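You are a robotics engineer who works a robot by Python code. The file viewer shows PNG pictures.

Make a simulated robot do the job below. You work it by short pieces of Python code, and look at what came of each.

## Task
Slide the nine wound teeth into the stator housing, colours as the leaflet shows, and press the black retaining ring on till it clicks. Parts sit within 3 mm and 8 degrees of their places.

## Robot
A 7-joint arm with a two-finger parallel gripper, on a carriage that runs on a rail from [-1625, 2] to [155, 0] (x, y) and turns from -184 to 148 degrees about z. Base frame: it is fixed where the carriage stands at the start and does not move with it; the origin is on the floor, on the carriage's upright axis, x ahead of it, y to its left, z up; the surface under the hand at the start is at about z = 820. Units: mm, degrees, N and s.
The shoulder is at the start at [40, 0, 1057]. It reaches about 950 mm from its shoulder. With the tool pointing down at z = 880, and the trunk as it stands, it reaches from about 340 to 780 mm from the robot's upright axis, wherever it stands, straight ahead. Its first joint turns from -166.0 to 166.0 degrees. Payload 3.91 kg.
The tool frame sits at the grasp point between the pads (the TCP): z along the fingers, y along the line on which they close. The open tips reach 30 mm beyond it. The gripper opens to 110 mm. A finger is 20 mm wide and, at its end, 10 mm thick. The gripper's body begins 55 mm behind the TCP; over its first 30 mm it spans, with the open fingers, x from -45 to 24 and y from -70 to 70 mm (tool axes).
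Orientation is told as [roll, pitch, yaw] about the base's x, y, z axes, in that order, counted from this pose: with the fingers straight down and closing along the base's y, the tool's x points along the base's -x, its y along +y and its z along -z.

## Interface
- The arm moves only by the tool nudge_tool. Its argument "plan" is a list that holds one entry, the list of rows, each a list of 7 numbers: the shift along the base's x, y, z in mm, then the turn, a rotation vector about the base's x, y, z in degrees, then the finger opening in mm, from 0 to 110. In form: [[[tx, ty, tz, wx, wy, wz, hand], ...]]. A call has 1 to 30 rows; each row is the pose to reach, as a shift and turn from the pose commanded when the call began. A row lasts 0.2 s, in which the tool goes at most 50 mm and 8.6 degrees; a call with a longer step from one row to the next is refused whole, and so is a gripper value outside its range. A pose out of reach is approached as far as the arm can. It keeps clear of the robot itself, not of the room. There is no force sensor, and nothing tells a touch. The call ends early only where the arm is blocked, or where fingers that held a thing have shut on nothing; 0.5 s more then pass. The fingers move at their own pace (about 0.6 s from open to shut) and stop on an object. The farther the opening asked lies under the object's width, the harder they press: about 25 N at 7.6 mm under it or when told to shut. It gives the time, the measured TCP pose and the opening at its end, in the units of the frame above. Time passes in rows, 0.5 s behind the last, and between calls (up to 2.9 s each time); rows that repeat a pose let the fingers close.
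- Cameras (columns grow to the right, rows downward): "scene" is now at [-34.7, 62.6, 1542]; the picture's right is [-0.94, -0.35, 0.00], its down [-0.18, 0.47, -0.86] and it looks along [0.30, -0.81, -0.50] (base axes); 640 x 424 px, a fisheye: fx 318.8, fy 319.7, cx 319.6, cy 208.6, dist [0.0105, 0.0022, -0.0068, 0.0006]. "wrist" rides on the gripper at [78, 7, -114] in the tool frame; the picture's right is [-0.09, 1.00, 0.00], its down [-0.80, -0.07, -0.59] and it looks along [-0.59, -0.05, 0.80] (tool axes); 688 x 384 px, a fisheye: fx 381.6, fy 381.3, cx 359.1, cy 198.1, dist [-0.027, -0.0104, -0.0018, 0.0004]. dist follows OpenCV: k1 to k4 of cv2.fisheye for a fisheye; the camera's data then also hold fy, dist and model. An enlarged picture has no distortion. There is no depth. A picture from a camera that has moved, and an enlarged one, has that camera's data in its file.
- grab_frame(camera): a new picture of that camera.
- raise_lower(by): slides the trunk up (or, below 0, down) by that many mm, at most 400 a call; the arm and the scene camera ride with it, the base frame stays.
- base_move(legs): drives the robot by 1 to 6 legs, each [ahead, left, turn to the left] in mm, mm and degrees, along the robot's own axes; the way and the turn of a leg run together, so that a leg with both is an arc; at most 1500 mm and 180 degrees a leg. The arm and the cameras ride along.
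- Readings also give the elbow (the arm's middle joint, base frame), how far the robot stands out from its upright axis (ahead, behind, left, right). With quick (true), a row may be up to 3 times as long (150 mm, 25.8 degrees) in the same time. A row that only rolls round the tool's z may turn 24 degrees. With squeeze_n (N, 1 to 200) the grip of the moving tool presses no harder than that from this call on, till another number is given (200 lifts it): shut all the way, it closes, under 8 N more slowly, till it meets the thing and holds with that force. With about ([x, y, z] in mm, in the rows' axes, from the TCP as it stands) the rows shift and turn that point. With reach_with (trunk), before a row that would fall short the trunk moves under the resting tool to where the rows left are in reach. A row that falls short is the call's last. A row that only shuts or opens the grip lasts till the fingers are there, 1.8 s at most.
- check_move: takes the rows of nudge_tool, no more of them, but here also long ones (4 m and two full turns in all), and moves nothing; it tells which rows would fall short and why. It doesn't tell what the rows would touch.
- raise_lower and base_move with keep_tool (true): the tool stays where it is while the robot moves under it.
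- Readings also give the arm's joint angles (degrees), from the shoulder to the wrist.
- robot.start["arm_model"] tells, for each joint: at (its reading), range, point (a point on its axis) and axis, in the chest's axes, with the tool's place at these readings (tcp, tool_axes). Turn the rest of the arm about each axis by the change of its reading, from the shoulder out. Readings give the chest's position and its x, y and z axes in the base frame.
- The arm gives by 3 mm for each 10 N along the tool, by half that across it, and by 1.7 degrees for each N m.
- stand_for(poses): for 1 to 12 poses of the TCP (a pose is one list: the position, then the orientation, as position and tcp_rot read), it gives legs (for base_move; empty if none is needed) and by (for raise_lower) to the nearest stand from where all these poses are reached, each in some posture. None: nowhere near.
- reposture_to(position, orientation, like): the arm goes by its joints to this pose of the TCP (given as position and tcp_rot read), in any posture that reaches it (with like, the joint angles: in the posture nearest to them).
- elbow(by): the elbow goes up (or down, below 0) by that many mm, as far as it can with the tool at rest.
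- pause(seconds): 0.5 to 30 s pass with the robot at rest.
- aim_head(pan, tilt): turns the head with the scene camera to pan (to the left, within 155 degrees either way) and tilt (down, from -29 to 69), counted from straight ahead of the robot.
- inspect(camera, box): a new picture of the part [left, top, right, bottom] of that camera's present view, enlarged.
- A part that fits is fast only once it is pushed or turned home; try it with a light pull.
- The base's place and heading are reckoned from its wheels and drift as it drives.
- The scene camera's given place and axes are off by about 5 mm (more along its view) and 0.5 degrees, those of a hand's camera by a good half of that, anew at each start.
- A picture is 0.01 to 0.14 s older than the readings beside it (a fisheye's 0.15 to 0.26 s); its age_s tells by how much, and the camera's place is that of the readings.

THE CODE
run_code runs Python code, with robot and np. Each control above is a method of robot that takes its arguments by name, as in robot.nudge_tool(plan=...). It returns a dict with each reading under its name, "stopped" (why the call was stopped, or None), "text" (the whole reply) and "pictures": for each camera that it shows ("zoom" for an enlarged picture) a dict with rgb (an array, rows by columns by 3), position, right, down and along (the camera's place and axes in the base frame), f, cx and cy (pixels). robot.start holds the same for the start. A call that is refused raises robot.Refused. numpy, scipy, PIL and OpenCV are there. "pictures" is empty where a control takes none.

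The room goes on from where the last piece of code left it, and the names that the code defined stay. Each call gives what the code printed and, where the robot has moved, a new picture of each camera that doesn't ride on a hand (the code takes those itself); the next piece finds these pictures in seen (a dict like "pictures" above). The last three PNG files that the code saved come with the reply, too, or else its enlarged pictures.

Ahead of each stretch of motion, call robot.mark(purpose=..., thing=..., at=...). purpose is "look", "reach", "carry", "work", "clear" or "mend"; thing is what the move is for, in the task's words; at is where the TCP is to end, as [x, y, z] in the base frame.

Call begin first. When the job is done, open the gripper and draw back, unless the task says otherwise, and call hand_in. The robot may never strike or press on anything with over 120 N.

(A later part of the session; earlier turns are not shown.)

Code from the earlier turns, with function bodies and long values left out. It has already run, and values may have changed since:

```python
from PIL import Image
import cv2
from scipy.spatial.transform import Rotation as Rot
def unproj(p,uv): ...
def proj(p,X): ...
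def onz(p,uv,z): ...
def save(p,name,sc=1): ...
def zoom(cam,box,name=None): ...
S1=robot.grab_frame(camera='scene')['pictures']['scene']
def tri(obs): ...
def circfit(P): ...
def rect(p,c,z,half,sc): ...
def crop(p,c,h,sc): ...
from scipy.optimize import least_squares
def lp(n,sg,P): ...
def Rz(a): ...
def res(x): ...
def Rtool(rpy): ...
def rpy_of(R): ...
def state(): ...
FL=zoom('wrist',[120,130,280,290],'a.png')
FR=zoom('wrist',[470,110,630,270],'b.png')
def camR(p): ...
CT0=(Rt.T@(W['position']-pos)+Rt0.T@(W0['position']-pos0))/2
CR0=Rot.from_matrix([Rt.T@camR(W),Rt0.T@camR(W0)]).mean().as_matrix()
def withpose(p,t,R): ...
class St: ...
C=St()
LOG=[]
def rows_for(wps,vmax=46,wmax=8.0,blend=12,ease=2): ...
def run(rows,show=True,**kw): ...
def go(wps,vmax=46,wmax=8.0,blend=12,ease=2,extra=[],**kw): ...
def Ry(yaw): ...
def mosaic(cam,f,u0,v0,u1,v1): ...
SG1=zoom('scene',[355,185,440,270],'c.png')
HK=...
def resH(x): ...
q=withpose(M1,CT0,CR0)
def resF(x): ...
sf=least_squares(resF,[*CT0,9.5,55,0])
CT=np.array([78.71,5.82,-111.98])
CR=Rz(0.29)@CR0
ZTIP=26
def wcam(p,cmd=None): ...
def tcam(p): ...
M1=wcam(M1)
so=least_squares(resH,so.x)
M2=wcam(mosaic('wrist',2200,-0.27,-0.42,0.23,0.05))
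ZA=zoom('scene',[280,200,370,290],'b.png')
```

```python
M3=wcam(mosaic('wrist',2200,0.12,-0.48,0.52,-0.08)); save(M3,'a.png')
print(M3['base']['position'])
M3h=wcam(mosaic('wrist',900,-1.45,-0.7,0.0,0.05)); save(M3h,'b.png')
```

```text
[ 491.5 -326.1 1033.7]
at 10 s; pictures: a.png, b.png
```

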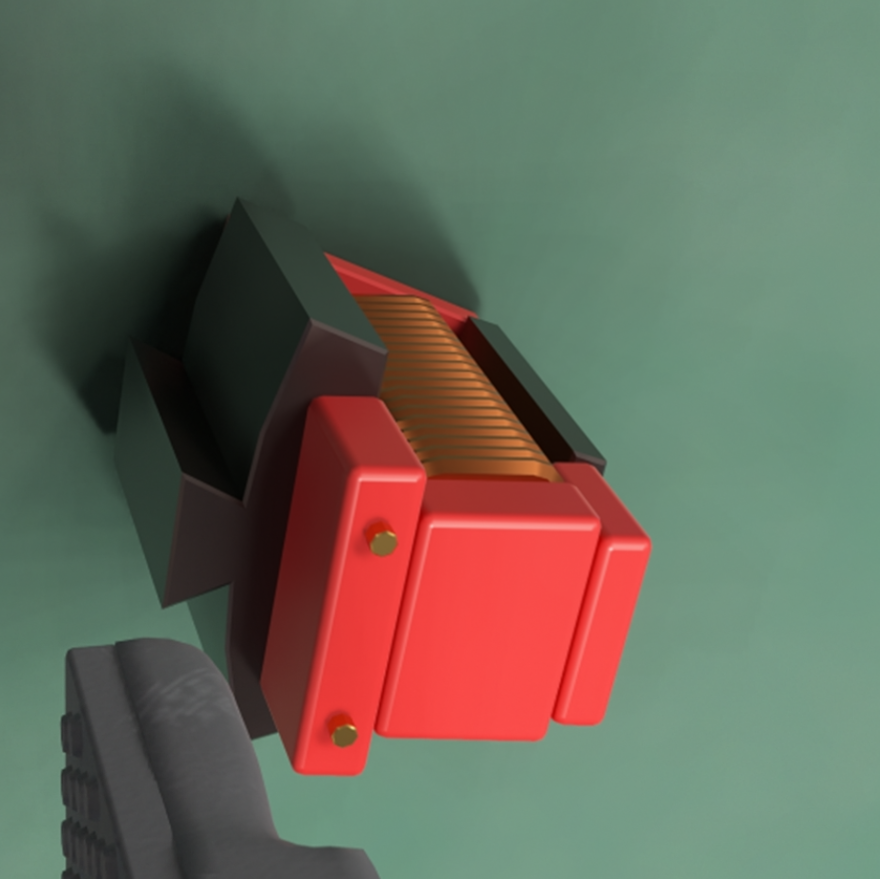

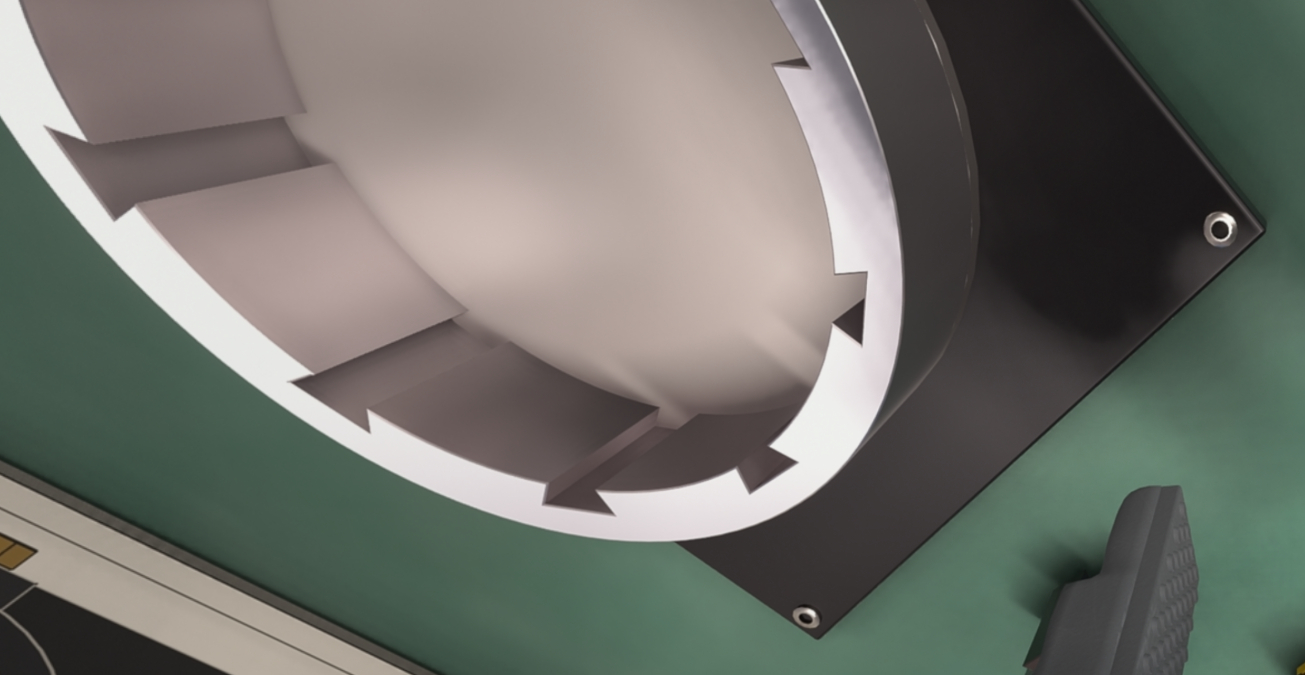

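```python
HK3=[(230,'b',-1,45,126),(230,'b',1,114,221),(230,'n',-1,90,144),(230,'n',1,137,204),(270,'b',-1,288,381),(270,'b',1,370,433),(270,'n',-1,314,373),(270,'n',1,368,408),
(310,'b',-1,542,504),(310,'b',1,616,516),(310,'n',-1,546,483),(310,'n',1,596,490),(350,'b',-1,750,494),(350,'b',1,798,461),(350,'n',-1,736,467),(350,'n',1,769,446),
(30,'b',-1,863,346),(30,'b',1,867,271),(30,'n',-1,833,322),(30,'n',1,834,274),(70,'b',-1,811,68),(70,'n',-1,773,65)]
def resH3(x):
    R=Rot.from_euler('xyz',x[3:6],degrees=True).as_matrix();out=[]
    rb,wb,rn,wn,hs,sy,hf=x[6:]
    for a,n,sg,u,v in HK3:
        l=Rz(a)@([rb,sg*wb,0] if n=='b' else [rn,sg*wn,0]); out+=list(proj(M3h,x[:3]+R@l)[0]-[u,v])
    for l,uv in (([88,-sy,hs],(806,616)),([88,sy,hs],(1220,230)),(Rz(230)@[rn,wn,hf],(332,162)),(Rz(270)@[rn,-wn,hf],(468,311)),(Rz(310)@[rn,-wn,hf],(659,407))): out+=list(proj(M3h,x[:3]+R@l)[0]-uv)
    return out+[100*(rb-61.43)]
s3=least_squares(resH3,[*so.x,-38]); print(s3.x,np.std(s3.fun))
D0=dict(hb=3.5,hy=37.5,hc=53.5,hp=55.5,rd=60.8,wd=5.8,rn=55.6,wn=3.6,rf=55,wf=10,ryo=52.8,wyo=18.6,ryi=46.5,wyi=16.7,rs=27.3,ws=7.7,rs2=30,ws2=8.7,ro=52,wo=13,ro2=46,ri=27.5,wi=8,wm=9.3,rp=49,wp=8)
TK=[('rd','wd','hy',-1,184,474),('rd','wd','hy',1,163,608),('rd','wd','hb',-1,132,340),('rn','wn','hy',-1,243,501),('rn','wn','hy',1,231,583),('rn','wn','hb',-1,183,363),
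('ryo','wyo','hy',-1,312,320),('ryo','wyo','hb',-1,237,198),('ryi','wyi','hy',-1,388,350),('ryo','wyo','hy',1,252,740),('rf','wf','hy',-1,262,433),('rf','wf','hy',1,228,668),
('rp','wp','hp',-1,383,542),('rp','wp','hp',1,344,734),('rs2','ws2','hy',-1,577,455),('rs','ws','hy',-1,606,464),('rs2','ws2','hb',-1,470,317),('rs','ws','hb',-1,495,323),
('ro','wo','hc',-1,353,470),('ro2','wo','hc',-1,426,472),('ro','wo','hc',1,297,774),('ro2','wo','hc',1,365,776),('ro','wo','hy',-1,310,397),('ro2','wo','hy',-1,381,398),('ro','wo','hy',1,259,686),
('ri','wi','hc',-1,654,541),('ri','wi','hc',1,602,725),('ri','wi','hy',-1,589,463),('ro2','wm','hc',-1,422,519),('ro2','wm','hc',1,374,737)]
dk=list(D0)
Rh=Rot.from_euler('xyz',[*s3.x[3:5],0],degrees=True).as_matrix()
def resT(x):
    D=dict(zip(dk,x[4:]));out=[]
    for a,b,c,sg,u,v in TK: out+=list(proj(M3,x[:3]+Rh@Rz(x[3])@[D[a]-40,sg*D[b],D[c]])[0]-[u,v])
    zt=(Rh.T@(x[:3]-s3.x[:3]))[2]
    return out+[100*(D['ro']-52),100*(D['hb']-3.5),100*(zt+54)]
st=least_squares(resT,[575,-335,820,-125,*D0.values()],loss='soft_l1'); print(st.x[:4],{k:round(float(v),2) for k,v in zip(dk,st.x[4:])},np.std(st.fun))
```

```text
[ 426.17 -449.53  873.4     0.17   -0.11   -0.23   61.43    6.8    56.23
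    4.41  -42.42   77.8   -37.17] 0.9297073253074495
[ 587.52 -333.98  820.06 -131.09] {'hb': 3.5, 'hy': 37.36, 'hc': 53.39, 'hp': 55.23, 'rd': 61.23, 'wd': 5.93, 'rn': 55.87, 'wn': 3.74, 'rf': 55.3, 'wf': 9.81, 'ryo': 52.75, 'wyo': 18.96, 'ryi': 46.41, 'wyi': 16.72, 'rs': 26.64, 'ws': 7.77, 'rs2': 29.18, 'ws2': 8.46, 'ro': 52.0, 'wo': 12.94, 'ro2': 46.27, 'ri': 28.09, 'wi': 7.83, 'wm': 9.32, 'rp': 49.31, 'wp': 8.16} 2.9993249633596215
at 10 s; pictures: none, as the robot has not moved
```

```python
robot.mark(purpose='reach',thing='red wound tooth',at=[587,-331,887])
r=go([((587.3,-331.5,912),Ry(-41),41,30),((587.3,-331.5,887),Ry(-41),40,16)],blend=10)
M4=wcam(mosaic('wrist',2200,-0.22,-0.42,0.18,0.12)); save(M4,'a.png')
```

```text
t 12.0 rows 6 cmd [ 587.3 -331.5  887. ] [  0.   0. -41.] meas [586.3, -332.8, 903.7] [1.3, -0.1, -40.9] grip 39.8 q [16.6, 38.1, 32.6, 104.9, -26.3, 44.6, 25.0] stopped None
at 12 s; pictures: scene, a.png
```

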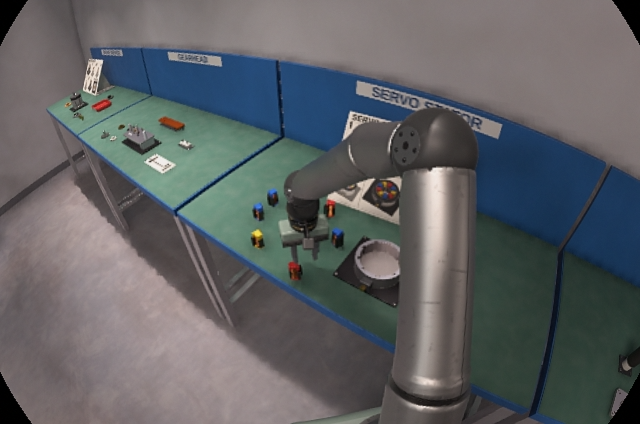

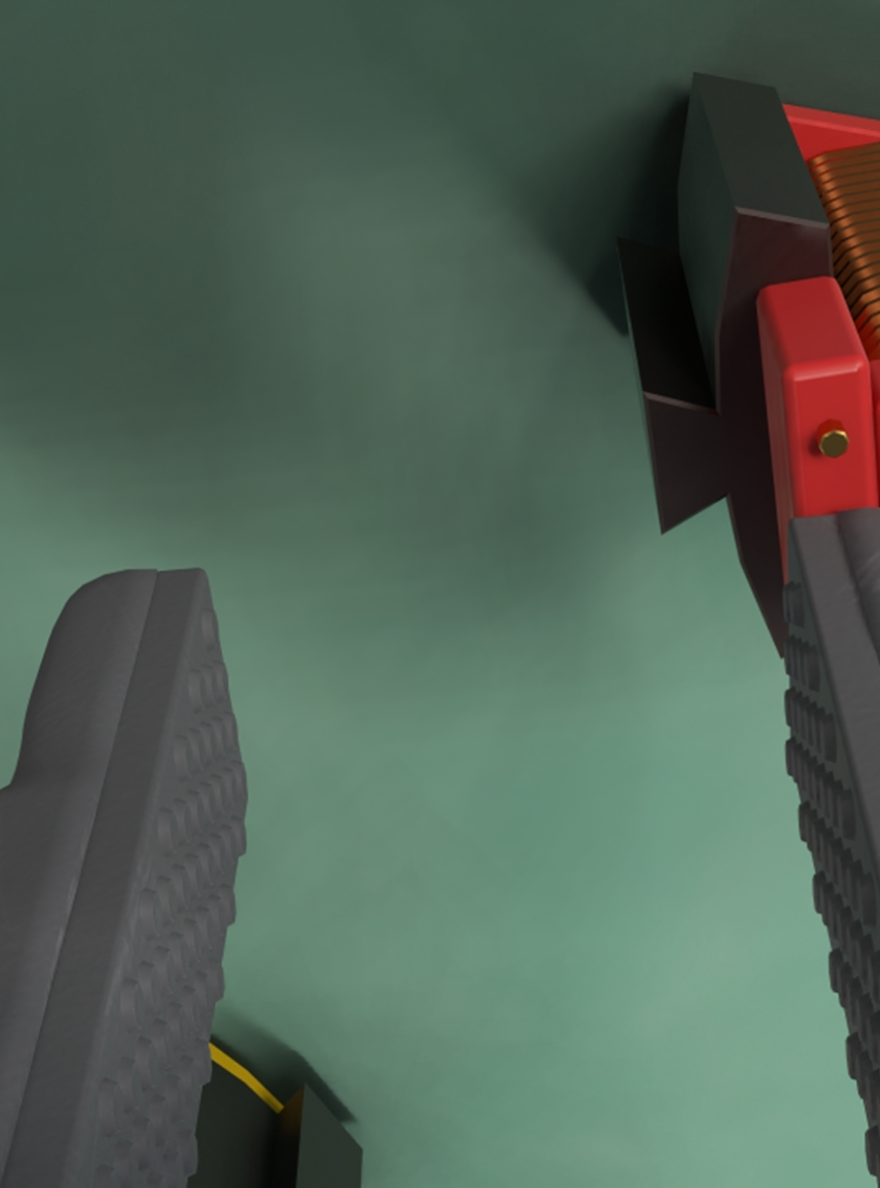

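```python
print(C.r['text'])
Za=zoom('scene',[260,215,345,300],'b.png')
robot.mark(purpose='mend',thing='red wound tooth',at=[587,-331,922])
r=go([((587.3,-331.5,922),Ry(-41),56,20)],ease=1)
M5=wcam(mosaic('wrist',2200,-0.05,-0.48,0.40,0.0)); save(M5,'a.png')
Zb=zoom('scene',[260,215,345,300],'c.png')
```

```text
clock: 12.0
position: [586.3, -332.8, 903.7]
tcp_rot: [1.3, -0.1, -40.9]
grip_width: 39.8
joint angles: [16.6, 38.1, 32.6, 104.9, -26.3, 44.6, 25.0]
elbow: [319.7, -247.6, 1335.8]
joints allow a turn about the tool's z of: [220.0, -230.0]
trunk travel left (down, up): [-502.0, 88.0]
robot x, y, heading: [149.4, 3.7, -45.3]
stands out: [600.0, 1479.0, 243.0, 1496.0]
chest position: [149.6, 0.2, 1057.8]
chest axes: [[0.7017, -0.7125, 0.0021], [0.7125, 0.7017, 0.0006], [-0.0019, 0.001, 1.0]]
head pan, tilt: [-9.9, 42.0]
t 12.9 rows 3 cmd [ 587.3 -331.5  922. ] [  0.   0. -41.] meas [585.9, -332.9, 922.2] [-0.1, -0.1, -41.0] grip 56.6 q [16.3, 35.8, 32.7, 104.6, -25.5, 47.0, 24.8] stopped None
at 13 s; pictures: scene, b.png, a.png, c.png
```

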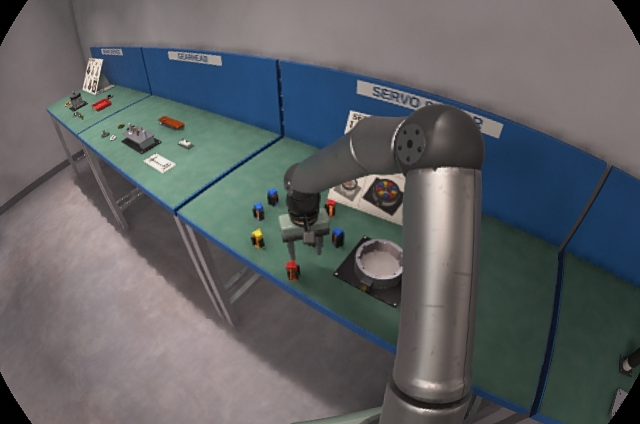

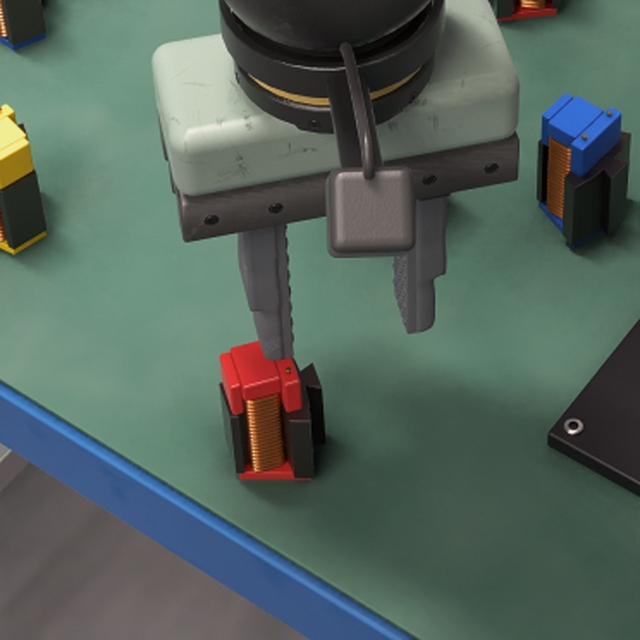

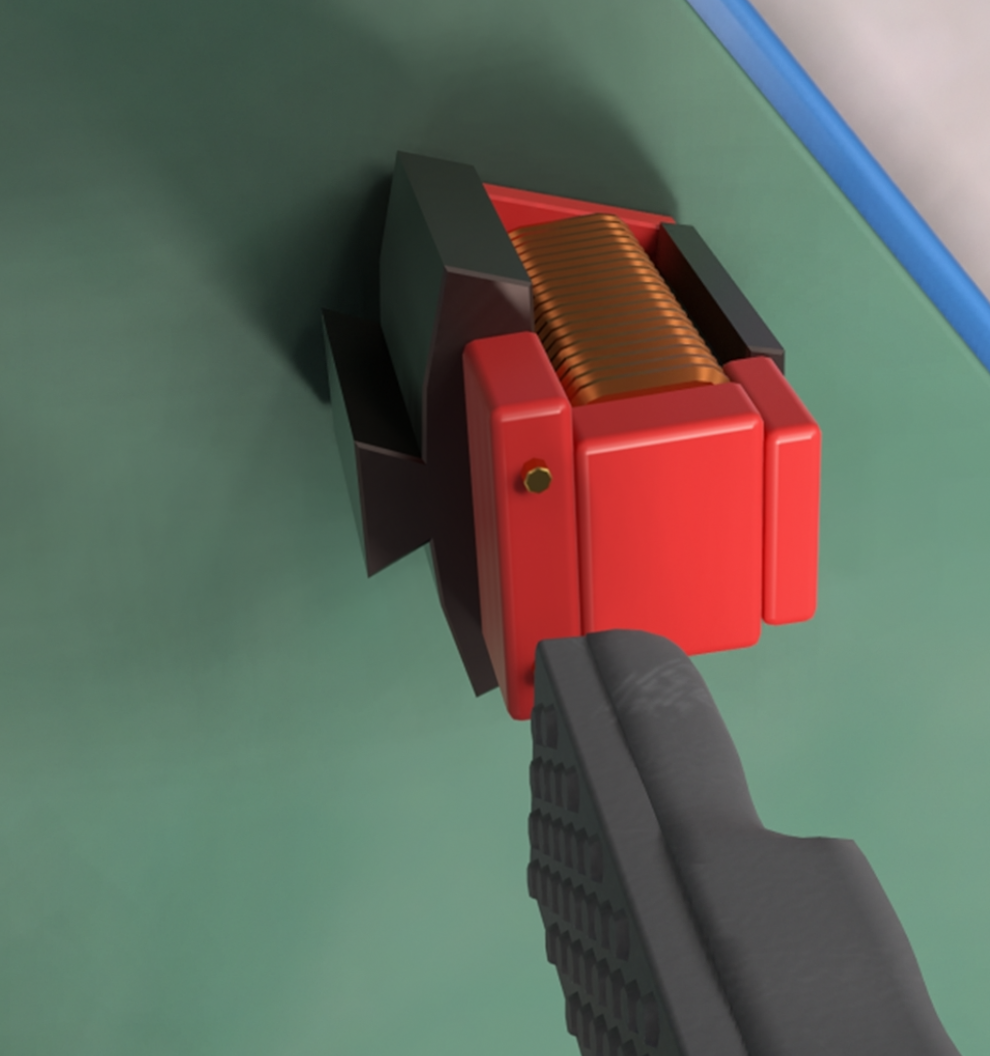

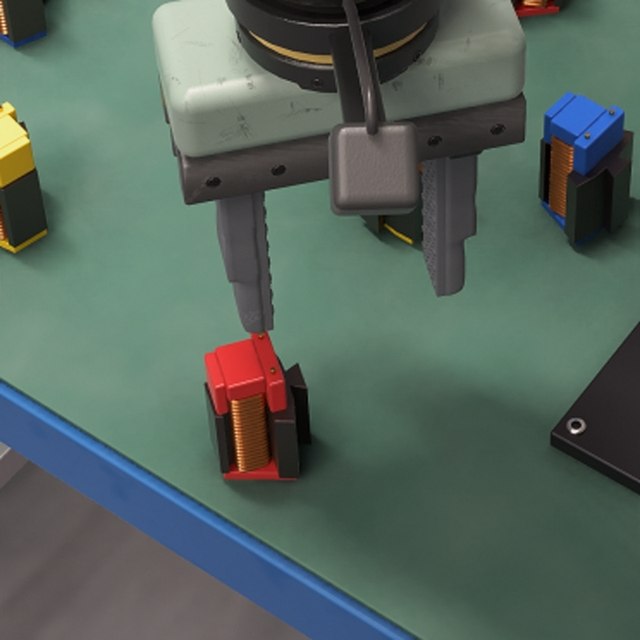

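```python
from scipy.ndimage import map_coordinates
TD=dict(hb=3.5,hy=37.4,hc=53.4,rd=61.1,wd=5.9,rn=55.9,wn=3.7,rf=55.2,wf=9.8,ryo=52.7,wyo=18.9,ryi=46.4,wyi=16.7,rs=26.9,ws=7.7,rs2=29.3,ws2=8.5,ro=52,wo=12.9,ro2=46.2,ri=28,ri2=32,wi=7.85,wm=9.3)
HD=dict(rb=61.45,wb=6.72,rn=56.25,wn=4.45,Ro=68.0,hf=-37.2)
def sym(pts): return np.array([(r-40,-w) for r,w in pts]+[(r-40,w) for r,w in pts[::-1]])
def tooth_prisms(D):
    g=lambda *a:[(D[a[i]],D[a[i+1]]) for i in range(0,len(a),2)]
    return [(sym(g('ro2','wo','ro','wo')),D['hy'],D['hc'],'cap'),(sym(g('ri2','wm','ro2','wm')),46.4,D['hc'],'mid'),(sym(g('ri','wi','ri2','wi')),D['hy'],D['hc'],'cap'),
     (sym(g('ryi','wyi','ryo','wyo','rf','wf','rn','wn')),D['hb'],D['hy'],'yoke'),(sym(g('rn','wn','rd','wd')),D['hb'],D['hy'],'dove'),(sym(g('rs','ws','rs2','ws2')),D['hb'],D['hy'],'shoe'),
     (sym([(32,9),(46,9)]),3.5,46.4,'occ'),(sym([(28,6),(47,6)]),3.5,37.3,'occ'),(sym([(27,7.6),(50,16)]),0,3.4,'occ')]
def tooth_edges(D):
    E=[]
    for poly,z0,z1,tag in tooth_prisms(D):
        if tag=='occ': continue
        n=len(poly); wt=0.35 if tag in('cap','mid') else 1
        for i in range(n):
            a,b=poly[i],poly[(i+1)%n]
            skip=(tag=='yoke' and i in(3,7)) or (tag=='dove' and i==3) or (tag=='mid' and i in (1,3)) or (tag=='shoe' and i==1)
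            if not skip:
                E.append(([*a,z1],[*b,z1],wt))
                if tag!='mid': E.append(([*a,z0+(0.05 if tag=='cap' else 0)],[*b,z0+(0.05 if tag=='cap' else 0)],0.7 if tag=='cap' else 1))
            if tag=='mid' or (tag=='yoke' and i in(2,3,4,5)): continue
            E.append(([*a,z0],[*a,z1],wt))
    return E
def housing_edges(D):
    E=[]
    Ri=np.hypot(D['rn'],D['wn']); a0=np.degrees(np.arctan2(D['wn'],D['rn']))
    pol=lambda r,a:[r*np.cos(np.radians(a)),r*np.sin(np.radians(a)),0]
    for k in range(9):
        a=30+40*k; R=RZ9[k]
        c=[R@[D['rn'],-D['wn'],0],R@[D['rb'],-D['wb'],0],R@[D['rb'],D['wb'],0],R@[D['rn'],D['wn'],0]]
        for i in range(3): E.append((c[i],c[i+1],1))
        an=np.linspace(a+a0,a+40-a0,9)
        for i in range(8): E.append((pol(Ri,an[i]),pol(Ri,an[i+1]),0.6))
        an=np.linspace(a,a+40,11)
        for i in range(10): E.append((pol(D['Ro'],an[i]),pol(D['Ro'],an[i+1]),0.6))
    return E
RZ9=[Rz(30+40*k) for k in range(9)]
def sampler(E,step=0.6):
    idx=[];fr=[]
    for i,(a,b,w) in enumerate(E):
        L=np.linalg.norm(np.subtract(b,a)); n=int(np.clip(L/step,2,25)); m=min(0.7/L,0.3)
        idx+=[i]*n; fr+=list(np.linspace(m,1-m,n))
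    return np.array(idx),np.array(fr)
def samples(E,S):
    A=np.array([e[0] for e in E],float)[S[0]];B=np.array([e[1] for e in E],float)[S[0]];w=np.array([e[2] for e in E])[S[0]]
    t=B-A; return A+t*S[1][:,None],t/np.linalg.norm(t,axis=1)[:,None],w
def planes(poly,z0,z1,T,R,grow=0):
    e=np.roll(poly,-1,0)-poly; n=np.c_[e[:,1],-e[:,0]]; n/=np.linalg.norm(n,axis=1)[:,None]
    N=np.vstack([np.c_[n,np.zeros(len(n))],[0,0,1],[0,0,-1]]); d=np.r_[(n*poly).sum(1),z1,-z0]+grow
    Nw=N@R.T; return Nw,d+Nw@T
def hidden(X,cam,solids):
    h=np.zeros(len(X),bool); V=cam-X
    for N,d in solids:
        num=d-X@N.T; den=V@N.T
        with np.errstate(all='ignore'): t=num/den
        t1=np.where(den>0,t,np.inf).min(1); t0=np.where(den<0,t,-np.inf).max(1)
        h|=(np.minimum(t1,1)-np.maximum(t0,0)>1e-4)
    return h
def boxp(x0,x1,y0,y1): return np.array([[x0,y0],[x1,y0],[x1,y1],[x0,y1]],float)
def hand_solids(P,R,g,grow=0.9):
    o=[planes(boxp(-45,26,-75,75),-110,-54,P,R,grow)]
    for a,b,z0,z1 in ((0,10.5,-5,ZTIP),(0,17,-56,0)):
        o+=[planes(boxp(-9.6,9.6,g/2+a,g/2+b),z0,z1,P,R,grow),planes(boxp(-9.6,9.6,-g/2-b,-g/2-a),z0,z1,P,R,grow)]
    return o
def tooth_solids(T,R,grow=-0.03,D=None): return [planes(p,a,b,T,R,grow) for p,a,b,_ in tooth_prisms(D or TD)]
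def prep(p):
    if 'L' not in p: p['L']=cv2.GaussianBlur(np.log(p['rgb'].astype('f4')+12),(0,0),1.0)
    return p['L']
def find_edges(p,X,Tn,rng,solids):
    L=prep(p); uv=proj(p,X); t=proj(p,X+0.1*Tn)-uv; tl=np.linalg.norm(t,axis=1); t/=tl[:,None]+1e-9; n=np.c_[-t[:,1],t[:,0]]
    ok=(uv[:,0]>rng+3)&(uv[:,1]>rng+3)&(uv[:,0]<L.shape[1]-rng-4)&(uv[:,1]<L.shape[0]-rng-4)&~hidden(X,p['position'],solids)
    s=np.arange(-rng-1,rng+1.01,0.5); pr=0
    for dt in(-2,0,2):
        q=(uv[:,None,:]+s[None,:,None]*n[:,None,:]+dt*t[:,None,:]).astype('f4')
        pr=pr+cv2.remap(L,q[...,0],q[...,1],cv2.INTER_LINEAR)/3
    g=np.linalg.norm(pr[:,2:]-pr[:,:-2],axis=2); s=s[1:-1]
    pk=(g[:,1:-1]>=g[:,:-2])&(g[:,1:-1]>=g[:,2:])
    sc=np.where(pk,np.sqrt(g[:,1:-1])*np.exp(-0.5*(s[1:-1]/(0.8*rng))**2),0)
    j=sc.argmax(1)+1; i=np.arange(len(X)); a,b,c=g[i,j-1],g[i,j],g[i,j+1]
    off=s[j]+0.5*np.clip(0.5*(a-c)/np.minimum(a-2*b+c,-1e-9),-1,1)
    vis=ok.copy(); ok&=(b>0.025)&(sc.max(1)>0)
    return ok,uv+off[:,None]*n,n,np.clip(b/0.08,0,1),vis
def rv(v): return Rot.from_rotvec(np.radians(v)).as_matrix()
def fit(ps,kind,T,R,occ=[],rngs=(25,12,6,3,3),prior=None):
    """prior: function (T,R)->extra residuals"""
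    if isinstance(ps,dict): ps=[ps]
    E=tooth_edges(TD) if kind=='tooth' else housing_edges(HD) if kind=='housing' else kind
    Xl,Tl,w=samples(E,sampler(E)); T=np.array(T,float)
    for rng in rngs:
        sol=list(occ)+(tooth_solids(T,R) if kind=='tooth' else [])
        obs=[find_edges(p,T+Xl@R.T,Tl@R.T,rng,sol) for p in ps]
        ww=[np.ones(o[0].sum()) for o in obs]
        for it in range(4):
            def raw(x):
                Rn=rv(x[3:])@R
                return [((proj(p,T+x[:3]+Xl[o[0]]@Rn.T)-o[1][o[0]])*o[2][o[0]]).sum(1) for p,o in zip(ps,obs)]
            def f(x):
                out=[e*w[o[0]]*o[3][o[0]]*k for e,o,k in zip(raw(x),obs,ww)]
                if prior: out.append(np.array(prior(T+x[:3],rv(x[3:])@R)))
                return np.concatenate(out)
            x=least_squares(f,np.zeros(6),max_nfev=4).x; es=raw(x)
            T=T+x[:3];R=rv(x[3:])@R
            ww=[1/np.sqrt(1+(e/max(0.8,rng/5))**2) for e in es]
    e=np.concatenate(es)
    return T,R,dict(n=len(e),vis=int(sum(o[4].sum() for o in obs)),inl=round(float((np.abs(e)<1.5).sum()/max(1,sum(o[4].sum() for o in obs))),2),med=round(float(np.median(np.abs(e))),2))
def eul(R): return Rot.from_matrix(R).as_euler('xyz',degrees=True)
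def tiltyaw(R): return np.array([np.degrees(R[0,2]),np.degrees(R[1,2]),np.degrees(np.arctan2(R[1,0]-R[0,1],R[0,0]+R[1,1]))])
def draw(p,items,name,occ=[],gamma=0.7):
    im=(255*(p['rgb']/255.)**gamma).astype('u1').copy()
    sol=list(occ)
    for kind,T,R in items:
        if kind=='tooth': sol+=tooth_solids(T,R)
    for kind,T,R in items:
        E=tooth_edges(TD) if kind=='tooth' else housing_edges(HD) if kind=='housing' else kind
        Xl,_,_=samples(E,sampler(E)); X=T+Xl@R.T
        for u,v in proj(p,X[~hidden(X,p['position'],sol)]):
            if abs(u)<5000 and abs(v)<5000: cv2.circle(im,(int(u*16),int(v*16)),18,(0,255,255) if kind=='tooth' else (0,200,0),-1,cv2.LINE_AA,4)
    if name: Image.fromarray(im).save(name)
    return im
upright=lambda z,kz=5,kt=10:(lambda T,R:[kz*(T[2]-z),kt*np.degrees(R[0,2]),kt*np.degrees(R[1,2])])
pin=onz(M5,[538,480],875.3)[0]; T=pin-Rz(-128)@[9.3,-8.1,55.3]
hs=hand_solids(C.p,C.R,56)
T5,R5,info=fit(M5,'tooth',T,Rz(-128),hs,prior=upright(820,1,2)); print(T5,tiltyaw(R5),info)
draw(M5,[('tooth',T5,R5)],'a.png',hs)
T3,R3,info=fit(M3,'tooth',st.x[:3],Rz(st.x[3]),hand_solids(*M3['cmd'],44),prior=upright(820,1,2)); print(T3,tiltyaw(R3),info)
Ts,Rs_,info=fit(Zb,'tooth',T5,R5,hs,prior=upright(820,50,20),rngs=(10,6,3,2)); print(Ts,tiltyaw(Rs_),info)
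```

```text
Traceback (most recent call last):
  File "code23", line 124, in <module>
    T5,R5,info=fit(M5,'tooth',T,Rz(-128),hs,prior=upright(820,1,2)); print(T5,tiltyaw(R5),info)
               ~~~^^^^^^^^^^^^^^^^^^^^^^^^^^^^^^^^^^^^^^^^^^^^^^^^^
  File "code23", line 91, in fit
    sol=list(occ)+(tooth_solids(T,R) if kind=='tooth' else [])
                   ~~~~~~~~~~~~^^^^^
  File "code23", line 66, in tooth_solids
    def tooth_solids(T,R,grow=-0.03,D=None): return [planes(p,a,b,T,R,grow) for p,a,b,_ in tooth_prisms(D or TD)]
                                                     ~~~~~~^^^^^^^^^^^^^^^^
  File "code23", line 49, in planes
    e=np.roll(poly,-1,0)-poly; n=np.c_[e[:,1],-e[:,0]]; n/=np.linalg.norm(n,axis=1)[:,None]
                                                        ^^^^^^^^^^^^^^^^^^^^^^^^^^^^^^^^^^^
numpy._core._exceptions._UFuncOutputCastingError: Cannot cast ufunc 'divide' output from dtype('float64') to dtype('int64') with casting rule 'same_kind'
at 13 s; pictures: none, as the robot has not moved
```

```python
def sym(pts): return np.array([(r-40,-w) for r,w in pts]+[(r-40,w) for r,w in pts[::-1]],float)
T5,R5,info=fit(M5,'tooth',T,Rz(-128),hs,prior=upright(820,1,2)); print(T5,tiltyaw(R5),info)
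draw(M5,[('tooth',T5,R5)],'a.png',hs)
T3,R3,info=fit(M3,'tooth',st.x[:3],Rz(st.x[3]),hand_solids(*M3['cmd'],44),prior=upright(820,1,2)); print(T3,tiltyaw(R3),info)
Ts,Rs_,info=fit(Zb,'tooth',T5,R5,hs,prior=upright(820,50,20),rngs=(10,6,3,2)); print(Ts,tiltyaw(Rs_),info)
TH,RH,info=fit(M1,'housing',so.x[:3],np.eye(3),hand_solids(*M1['cmd'],56),rngs=(8,4,3)); print(TH,tiltyaw(RH),info)
draw(M1,[('housing',TH,RH)],'b.png',hand_solids(*M1['cmd'],56))
TH3,RH3,info=fit(M3h,'housing',s3.x[:3],np.eye(3),[],rngs=(8,4,3)); print(TH3,tiltyaw(RH3),info)
```

```text
[ 609.76 -297.15  821.92] [   0.34    0.21 -127.34] {'n': 600, 'vis': 632, 'inl': 0.71, 'med': 0.79}
[ 587.07 -333.83  820.75] [  -0.27   -0.64 -131.44] {'n': 548, 'vis': 615, 'inl': 0.66, 'med': 0.83}
[ 608.27 -293.62  820.  ] [   0.01    0.04 -125.91] {'n': 651, 'vis': 683, 'inl': 0.88, 'med': 0.55}
[ 426.25 -445.95  873.54] [ 0.33 -0.03  0.12] {'n': 1007, 'vis': 1007, 'inl': 0.94, 'med': 0.36}
[ 426.08 -449.47  873.54] [-0.12 -0.24 -0.16] {'n': 850, 'vis': 850, 'inl': 0.88, 'med': 0.52}
at 13 s; pictures: a.png, b.png
```

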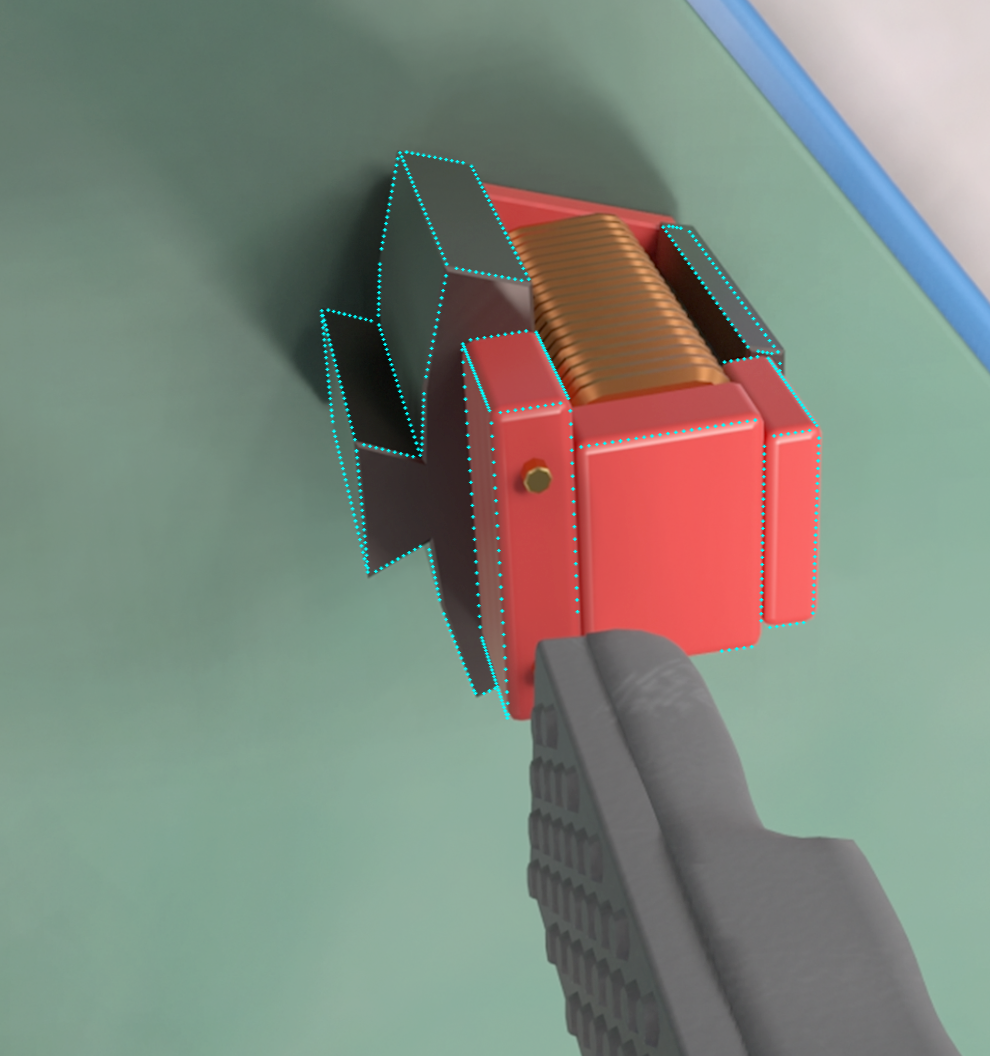

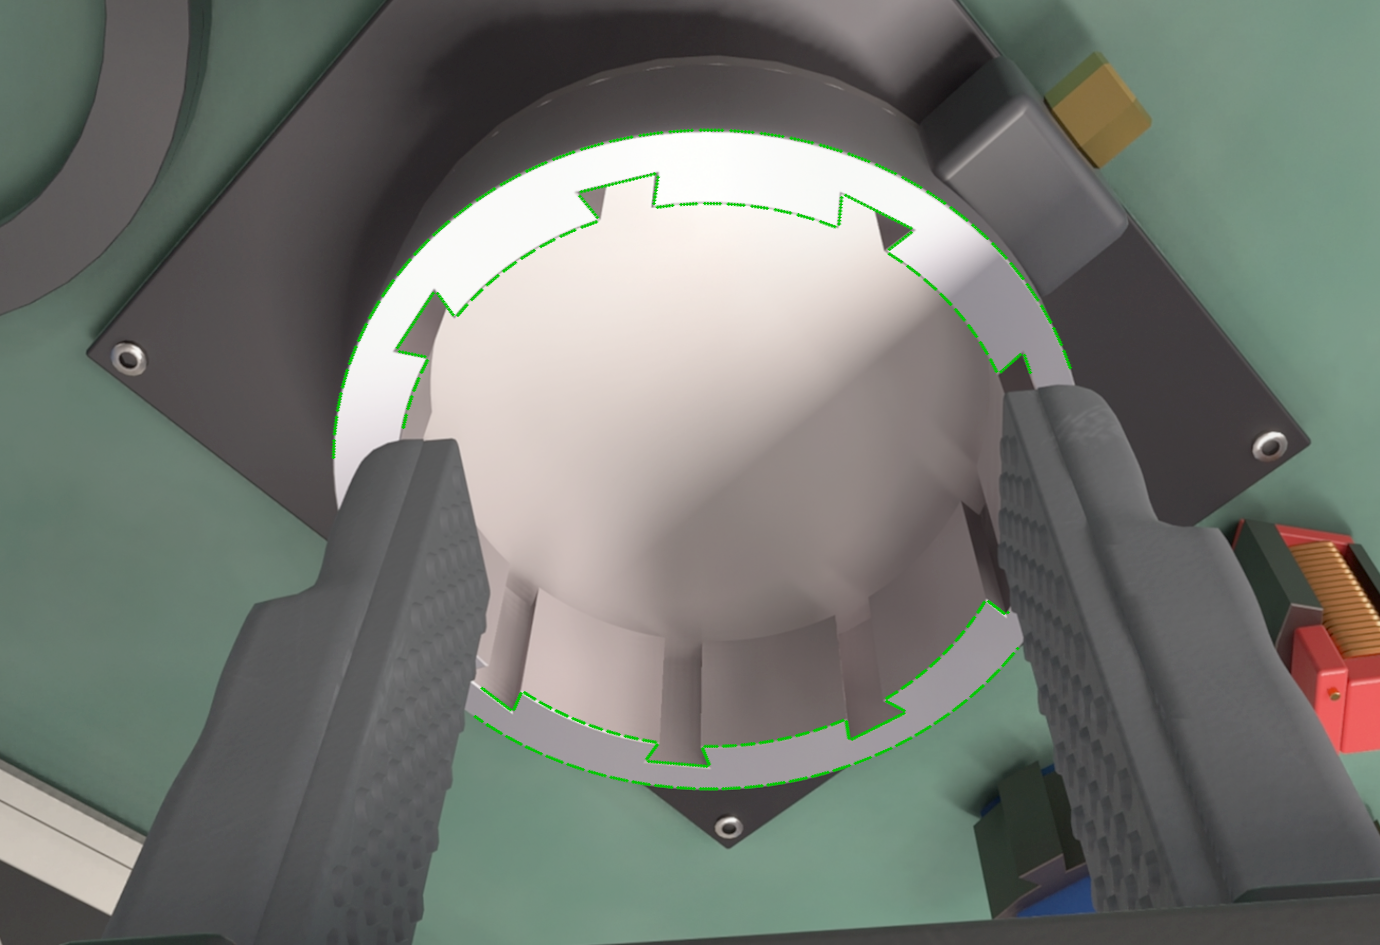

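```python
def look_tooth(Tg,Rg,g,name='a.png',z=820,f=2000,kz=3,kt=3,rngs=(30,15,8,4,3,3),occ=[]):
    cam=dict(position=C.p+C.R@CT,right=(C.R@CR)[:,0],down=(C.R@CR)[:,1],along=(C.R@CR)[:,2],f=1,cx=0,cy=0)
    E=tooth_edges(TD); X=Tg+np.array([e[0] for e in E])@Rg.T; uv=proj(cam,X); lo=uv.min(0)-0.05; hi=uv.max(0)+0.05
    M=wcam(mosaic('wrist',f,lo[0],lo[1],hi[0],hi[1])); hs=hand_solids(C.p,C.R,g)+occ
    best=None
    for d in ([0,0],[2.5,0],[-2.5,0],[0,2.5],[0,-2.5]):
        T,R,info=fit(M,'tooth',Tg+np.r_[d,0],Rg,hs,prior=upright(z,kz,kt),rngs=rngs)
        if best is None or info['inl']>best[2]['inl']: best=(T,R,info)
        if info['inl']>0.66: break
    T,R,info=best
    draw(M,[('tooth',T,R)],name,hs); print('tooth',T,tiltyaw(R),info,'cap top in tool',C.R.T@(T+R@[0,0,53.4]-C.p))
    VIEWS.append((M,T,R,hs))
    return T,R,info
VIEWS=[(M5,T5,R5,hs),(M3,T3,R3,hand_solids(*M3['cmd'],44))]
robot.mark(purpose='reach',thing='red wound tooth',at=[610,-297,890])
r=go([((610.3,-297.5,921),Ry(-37),52,22)],ease=1)
T,R,info=look_tooth(np.array([610.3,-297.5,820]),Rz(-127),52)
```

```text
t 13.9 rows 3 cmd [ 610.3 -297.5  921. ] [  0.   0. -37.] meas [609.5, -299.9, 922.7] [-0.1, 0.0, -37.5] grip 53.3 q [12.9, 36.2, 34.4, 104.6, -27.1, 47.6, 27.1] stopped None
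tooth [ 610.52 -293.48  820.13] [  -0.2    -0.   -126.08] {'n': 491, 'vis': 556, 'inl': 0.67, 'med': 0.75} cap top in tool [ 2.39  3.23 47.47]
at 14 s; pictures: scene, a.png
```

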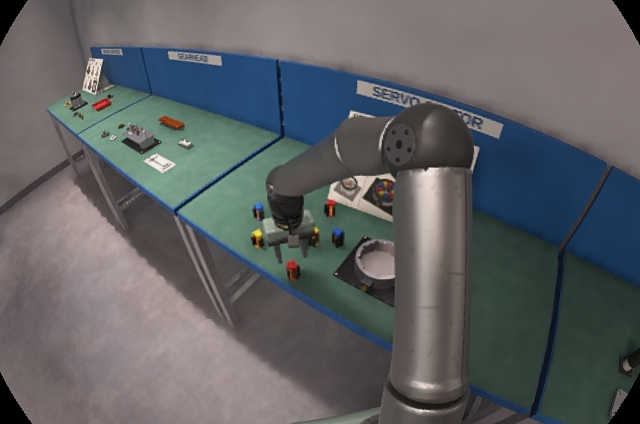

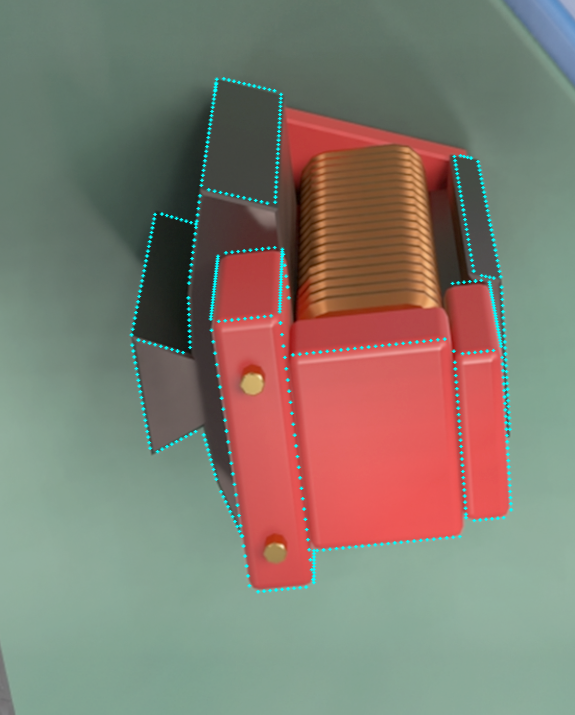

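```python
M4t=wcam(M4,(np.array([586.3,-332.8,903.7]),Rtool([1.3,-0.1,-40.9])))
hs4=hand_solids(np.array([586.3,-332.8,903.7]),Rtool([1.3,-0.1,-40.9]),40)
pin=onz(M4t,[833,443],875.3)[0]; T4=pin-Rz(-128)@[9.3,-8.1,55.3]
T4,R4,i4=fit(M4t,'tooth',T4,Rz(-128),hs4,prior=upright(820,0.3,2)); print(T4,tiltyaw(R4),i4)
print(Rtool([1.3,-0.1,-40.9]).T@(T4+R4@[9,0,53.4]-np.array([586.3,-332.8,903.7])))
draw(M4t,[('tooth',T4,R4)],'a.png',hs4)
AM=robot.start['arm_model']
def fk(q,chest,heading):
    T=np.eye(4)
    for i in range(7):
        R=rv(np.array(AM['axis'][i])/np.linalg.norm(AM['axis'][i])*(q[i]-AM['at'][i])); p=np.array(AM['point'][i]); M=np.eye(4);M[:3,:3]=R;M[:3,3]=p-R@p; T=T@M
    return np.array(chest)+Rz(heading)@(T[:3,:3]@AM['tcp']+T[:3,3]),Rz(heading)@T[:3,:3]@np.array(AM['tool_axes']).T
for l in LOG:
    p_,R_=fk(l[4],l[5],-45.44); print(l[0],np.array(l[2])-l[0],p_-l[0],rpy_of(R_)-rpy_of(l[1]),l[5])
```

```text
[ 603.94 -302.52  821.14] [  -0.31   -0.69 -126.7 ] {'n': 379, 'vis': 386, 'inl': 0.68, 'med': 0.89}
[ 5.68 24.11 29.83]
[ 385. -402. 1000.] [-0.5 -0.9  0. ] [-0.75 -1.45  0.46] [ 0.06 -0.21 -0.46] [151.8, -0.5, 1057.6]
[ 553. -379.  920.] [-0.3  4.4 -0.5] [-0.42  3.05 -0.1 ] [-0.25 -0.01  0.04] [151.8, -0.3, 1058.0]
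[ 587.3 -331.5  887. ] [-1.  -1.3 16.7] [-1.69 -1.61 15.2 ] [ 1.3  -0.03  0.01] [149.6, 0.2, 1057.8]
[ 587.3 -331.5  922. ] [-1.4 -1.4  0.2] [-0.96 -1.71 -0.55] [ 0.08 -0.06 -0.03] [151.5, -0.2, 1057.0]
[ 610.3 -297.5  921. ] [-0.8 -2.4  1.7] [-1.34 -2.45  1.06] [-0.16 -0.02 -0.47] [151.6, -0.2, 1057.0]
at 14 s; pictures: a.png
```

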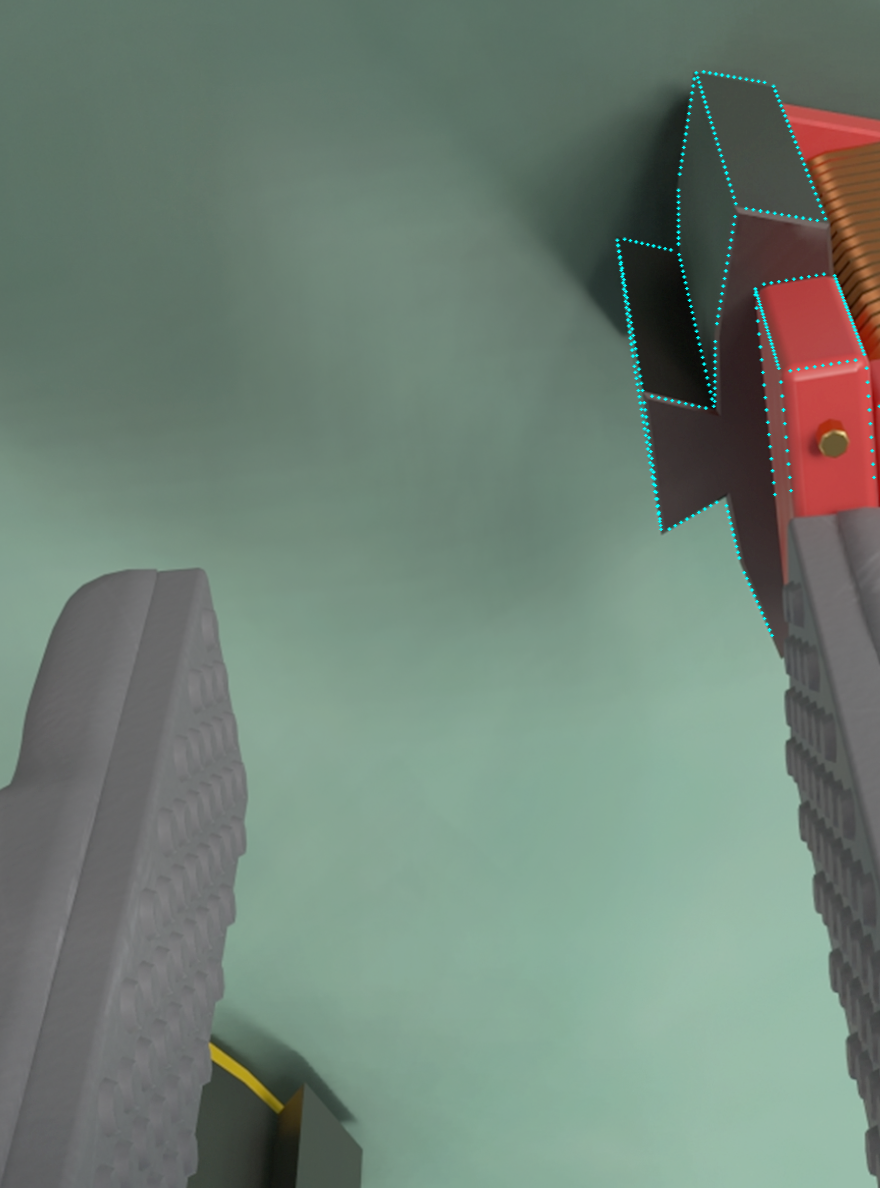

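```python
r=go([((610.5,-293.6,910),Ry(-36.2),48,14),((610.5,-293.6,890),Ry(-36.2),40,12)],ease=1,blend=4)
T,R,info=look_tooth(np.array([610.5,-293.6,820]),Rz(-126.2),40)
off=C.R.T@(T+R@[0,0,53.4]-C.p)
if info['inl']>0.5 and np.hypot(*off[:2])<2.5:
    r=run([[0,0,0,0,0,0,0]])
    T,R,info=look_tooth(T,R,24,'b.png',kt=0.5)
```

```text
t 15.2 rows 4 cmd [ 610.5 -293.6  890. ] [  0.    0.  -36.2] meas [610.7, -295.1, 890.6] [-0.1, -0.1, -36.3] grip 39.2 q [10.9, 39.1, 32.4, 105.4, -29.3, 44.1, 28.2] stopped None
tooth [ 613.42 -293.77  820.02] [  -0.48    0.21 -127.2 ] {'n': 150, 'vis': 564, 'inl': 0.21, 'med': 0.53} cap top in tool [-1.98  1.48 16.58]
at 15 s; pictures: scene, a.png
```

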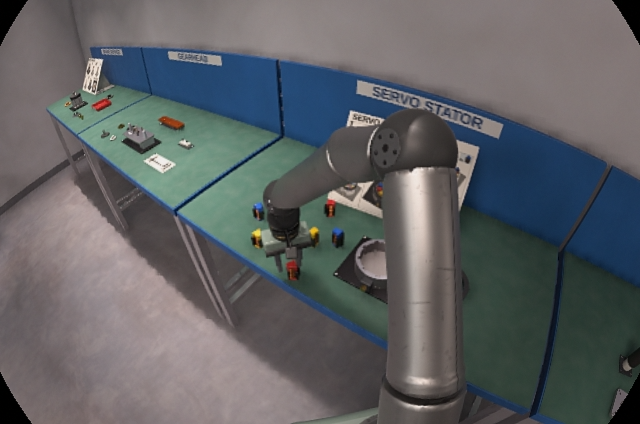

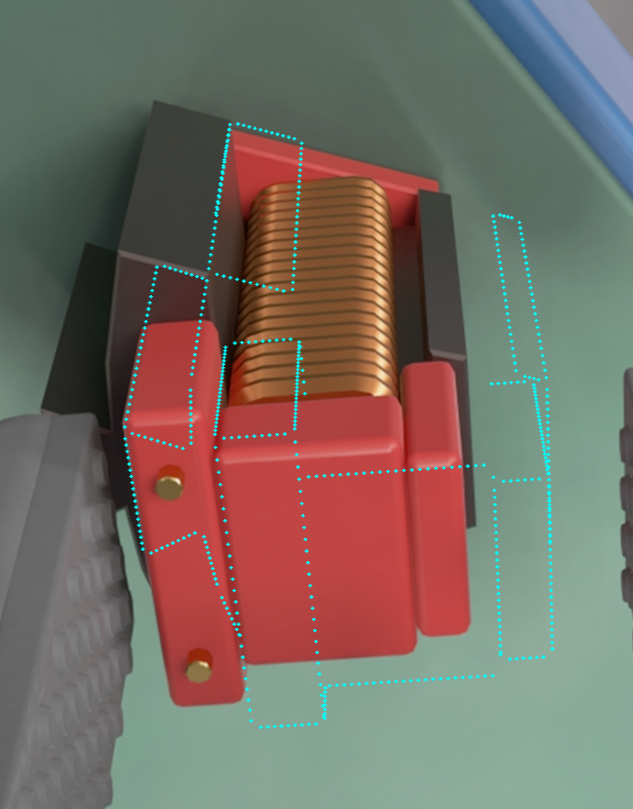

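```python
T,R,info=look_tooth(np.array([610.5,-293.6,820])+C.R@[0,-4.5,0],Rz(-126.2),40)
Zc=zoom('scene',[260,215,345,300],'c.png')
Ts2,Rs2,info=fit(Zc,'tooth',Ts,Rs_,hand_solids(C.p,C.R,40,4),prior=upright(820,50,20),rngs=(10,6,3,2)); print(Ts2,tiltyaw(Rs2),info,Ts)
b=VIEWS[-1][0]['base']; save(b,'b.png',2)
for v in VIEWS:
    M=v[0]; print(M['cmd'][1].T@(M['base']['position']-M['cmd'][0]), v[1]+M['base']['position']-M['position'])
```

```text
tooth [ 607.56 -297.06  820.08] [   0.4    -0.5  -126.83] {'n': 342, 'vis': 530, 'inl': 0.54, 'med': 0.63} cap top in tool [-0.25 -4.68 16.52]
[ 608.36 -293.75  820.  ] [   0.01    0.02 -125.4 ] {'n': 598, 'vis': 621, 'inl': 0.87, 'med': 0.71} [ 608.27 -293.62  820.  ]
[  78.25    6.18 -113.6 ] [ 610.35 -297.18  823.54]
[  80.68    8.48 -113.7 ] [ 586.97 -330.53  822.47]
[  77.88    6.8  -115.2 ] [ 611.78 -293.2   823.35]
[  77.63    6.51 -115.3 ] [ 614.7  -293.85  823.34]
[  77.63    6.51 -115.3 ] [ 608.84 -297.14  823.4 ]
at 15 s; pictures: a.png, c.png, b.png
```

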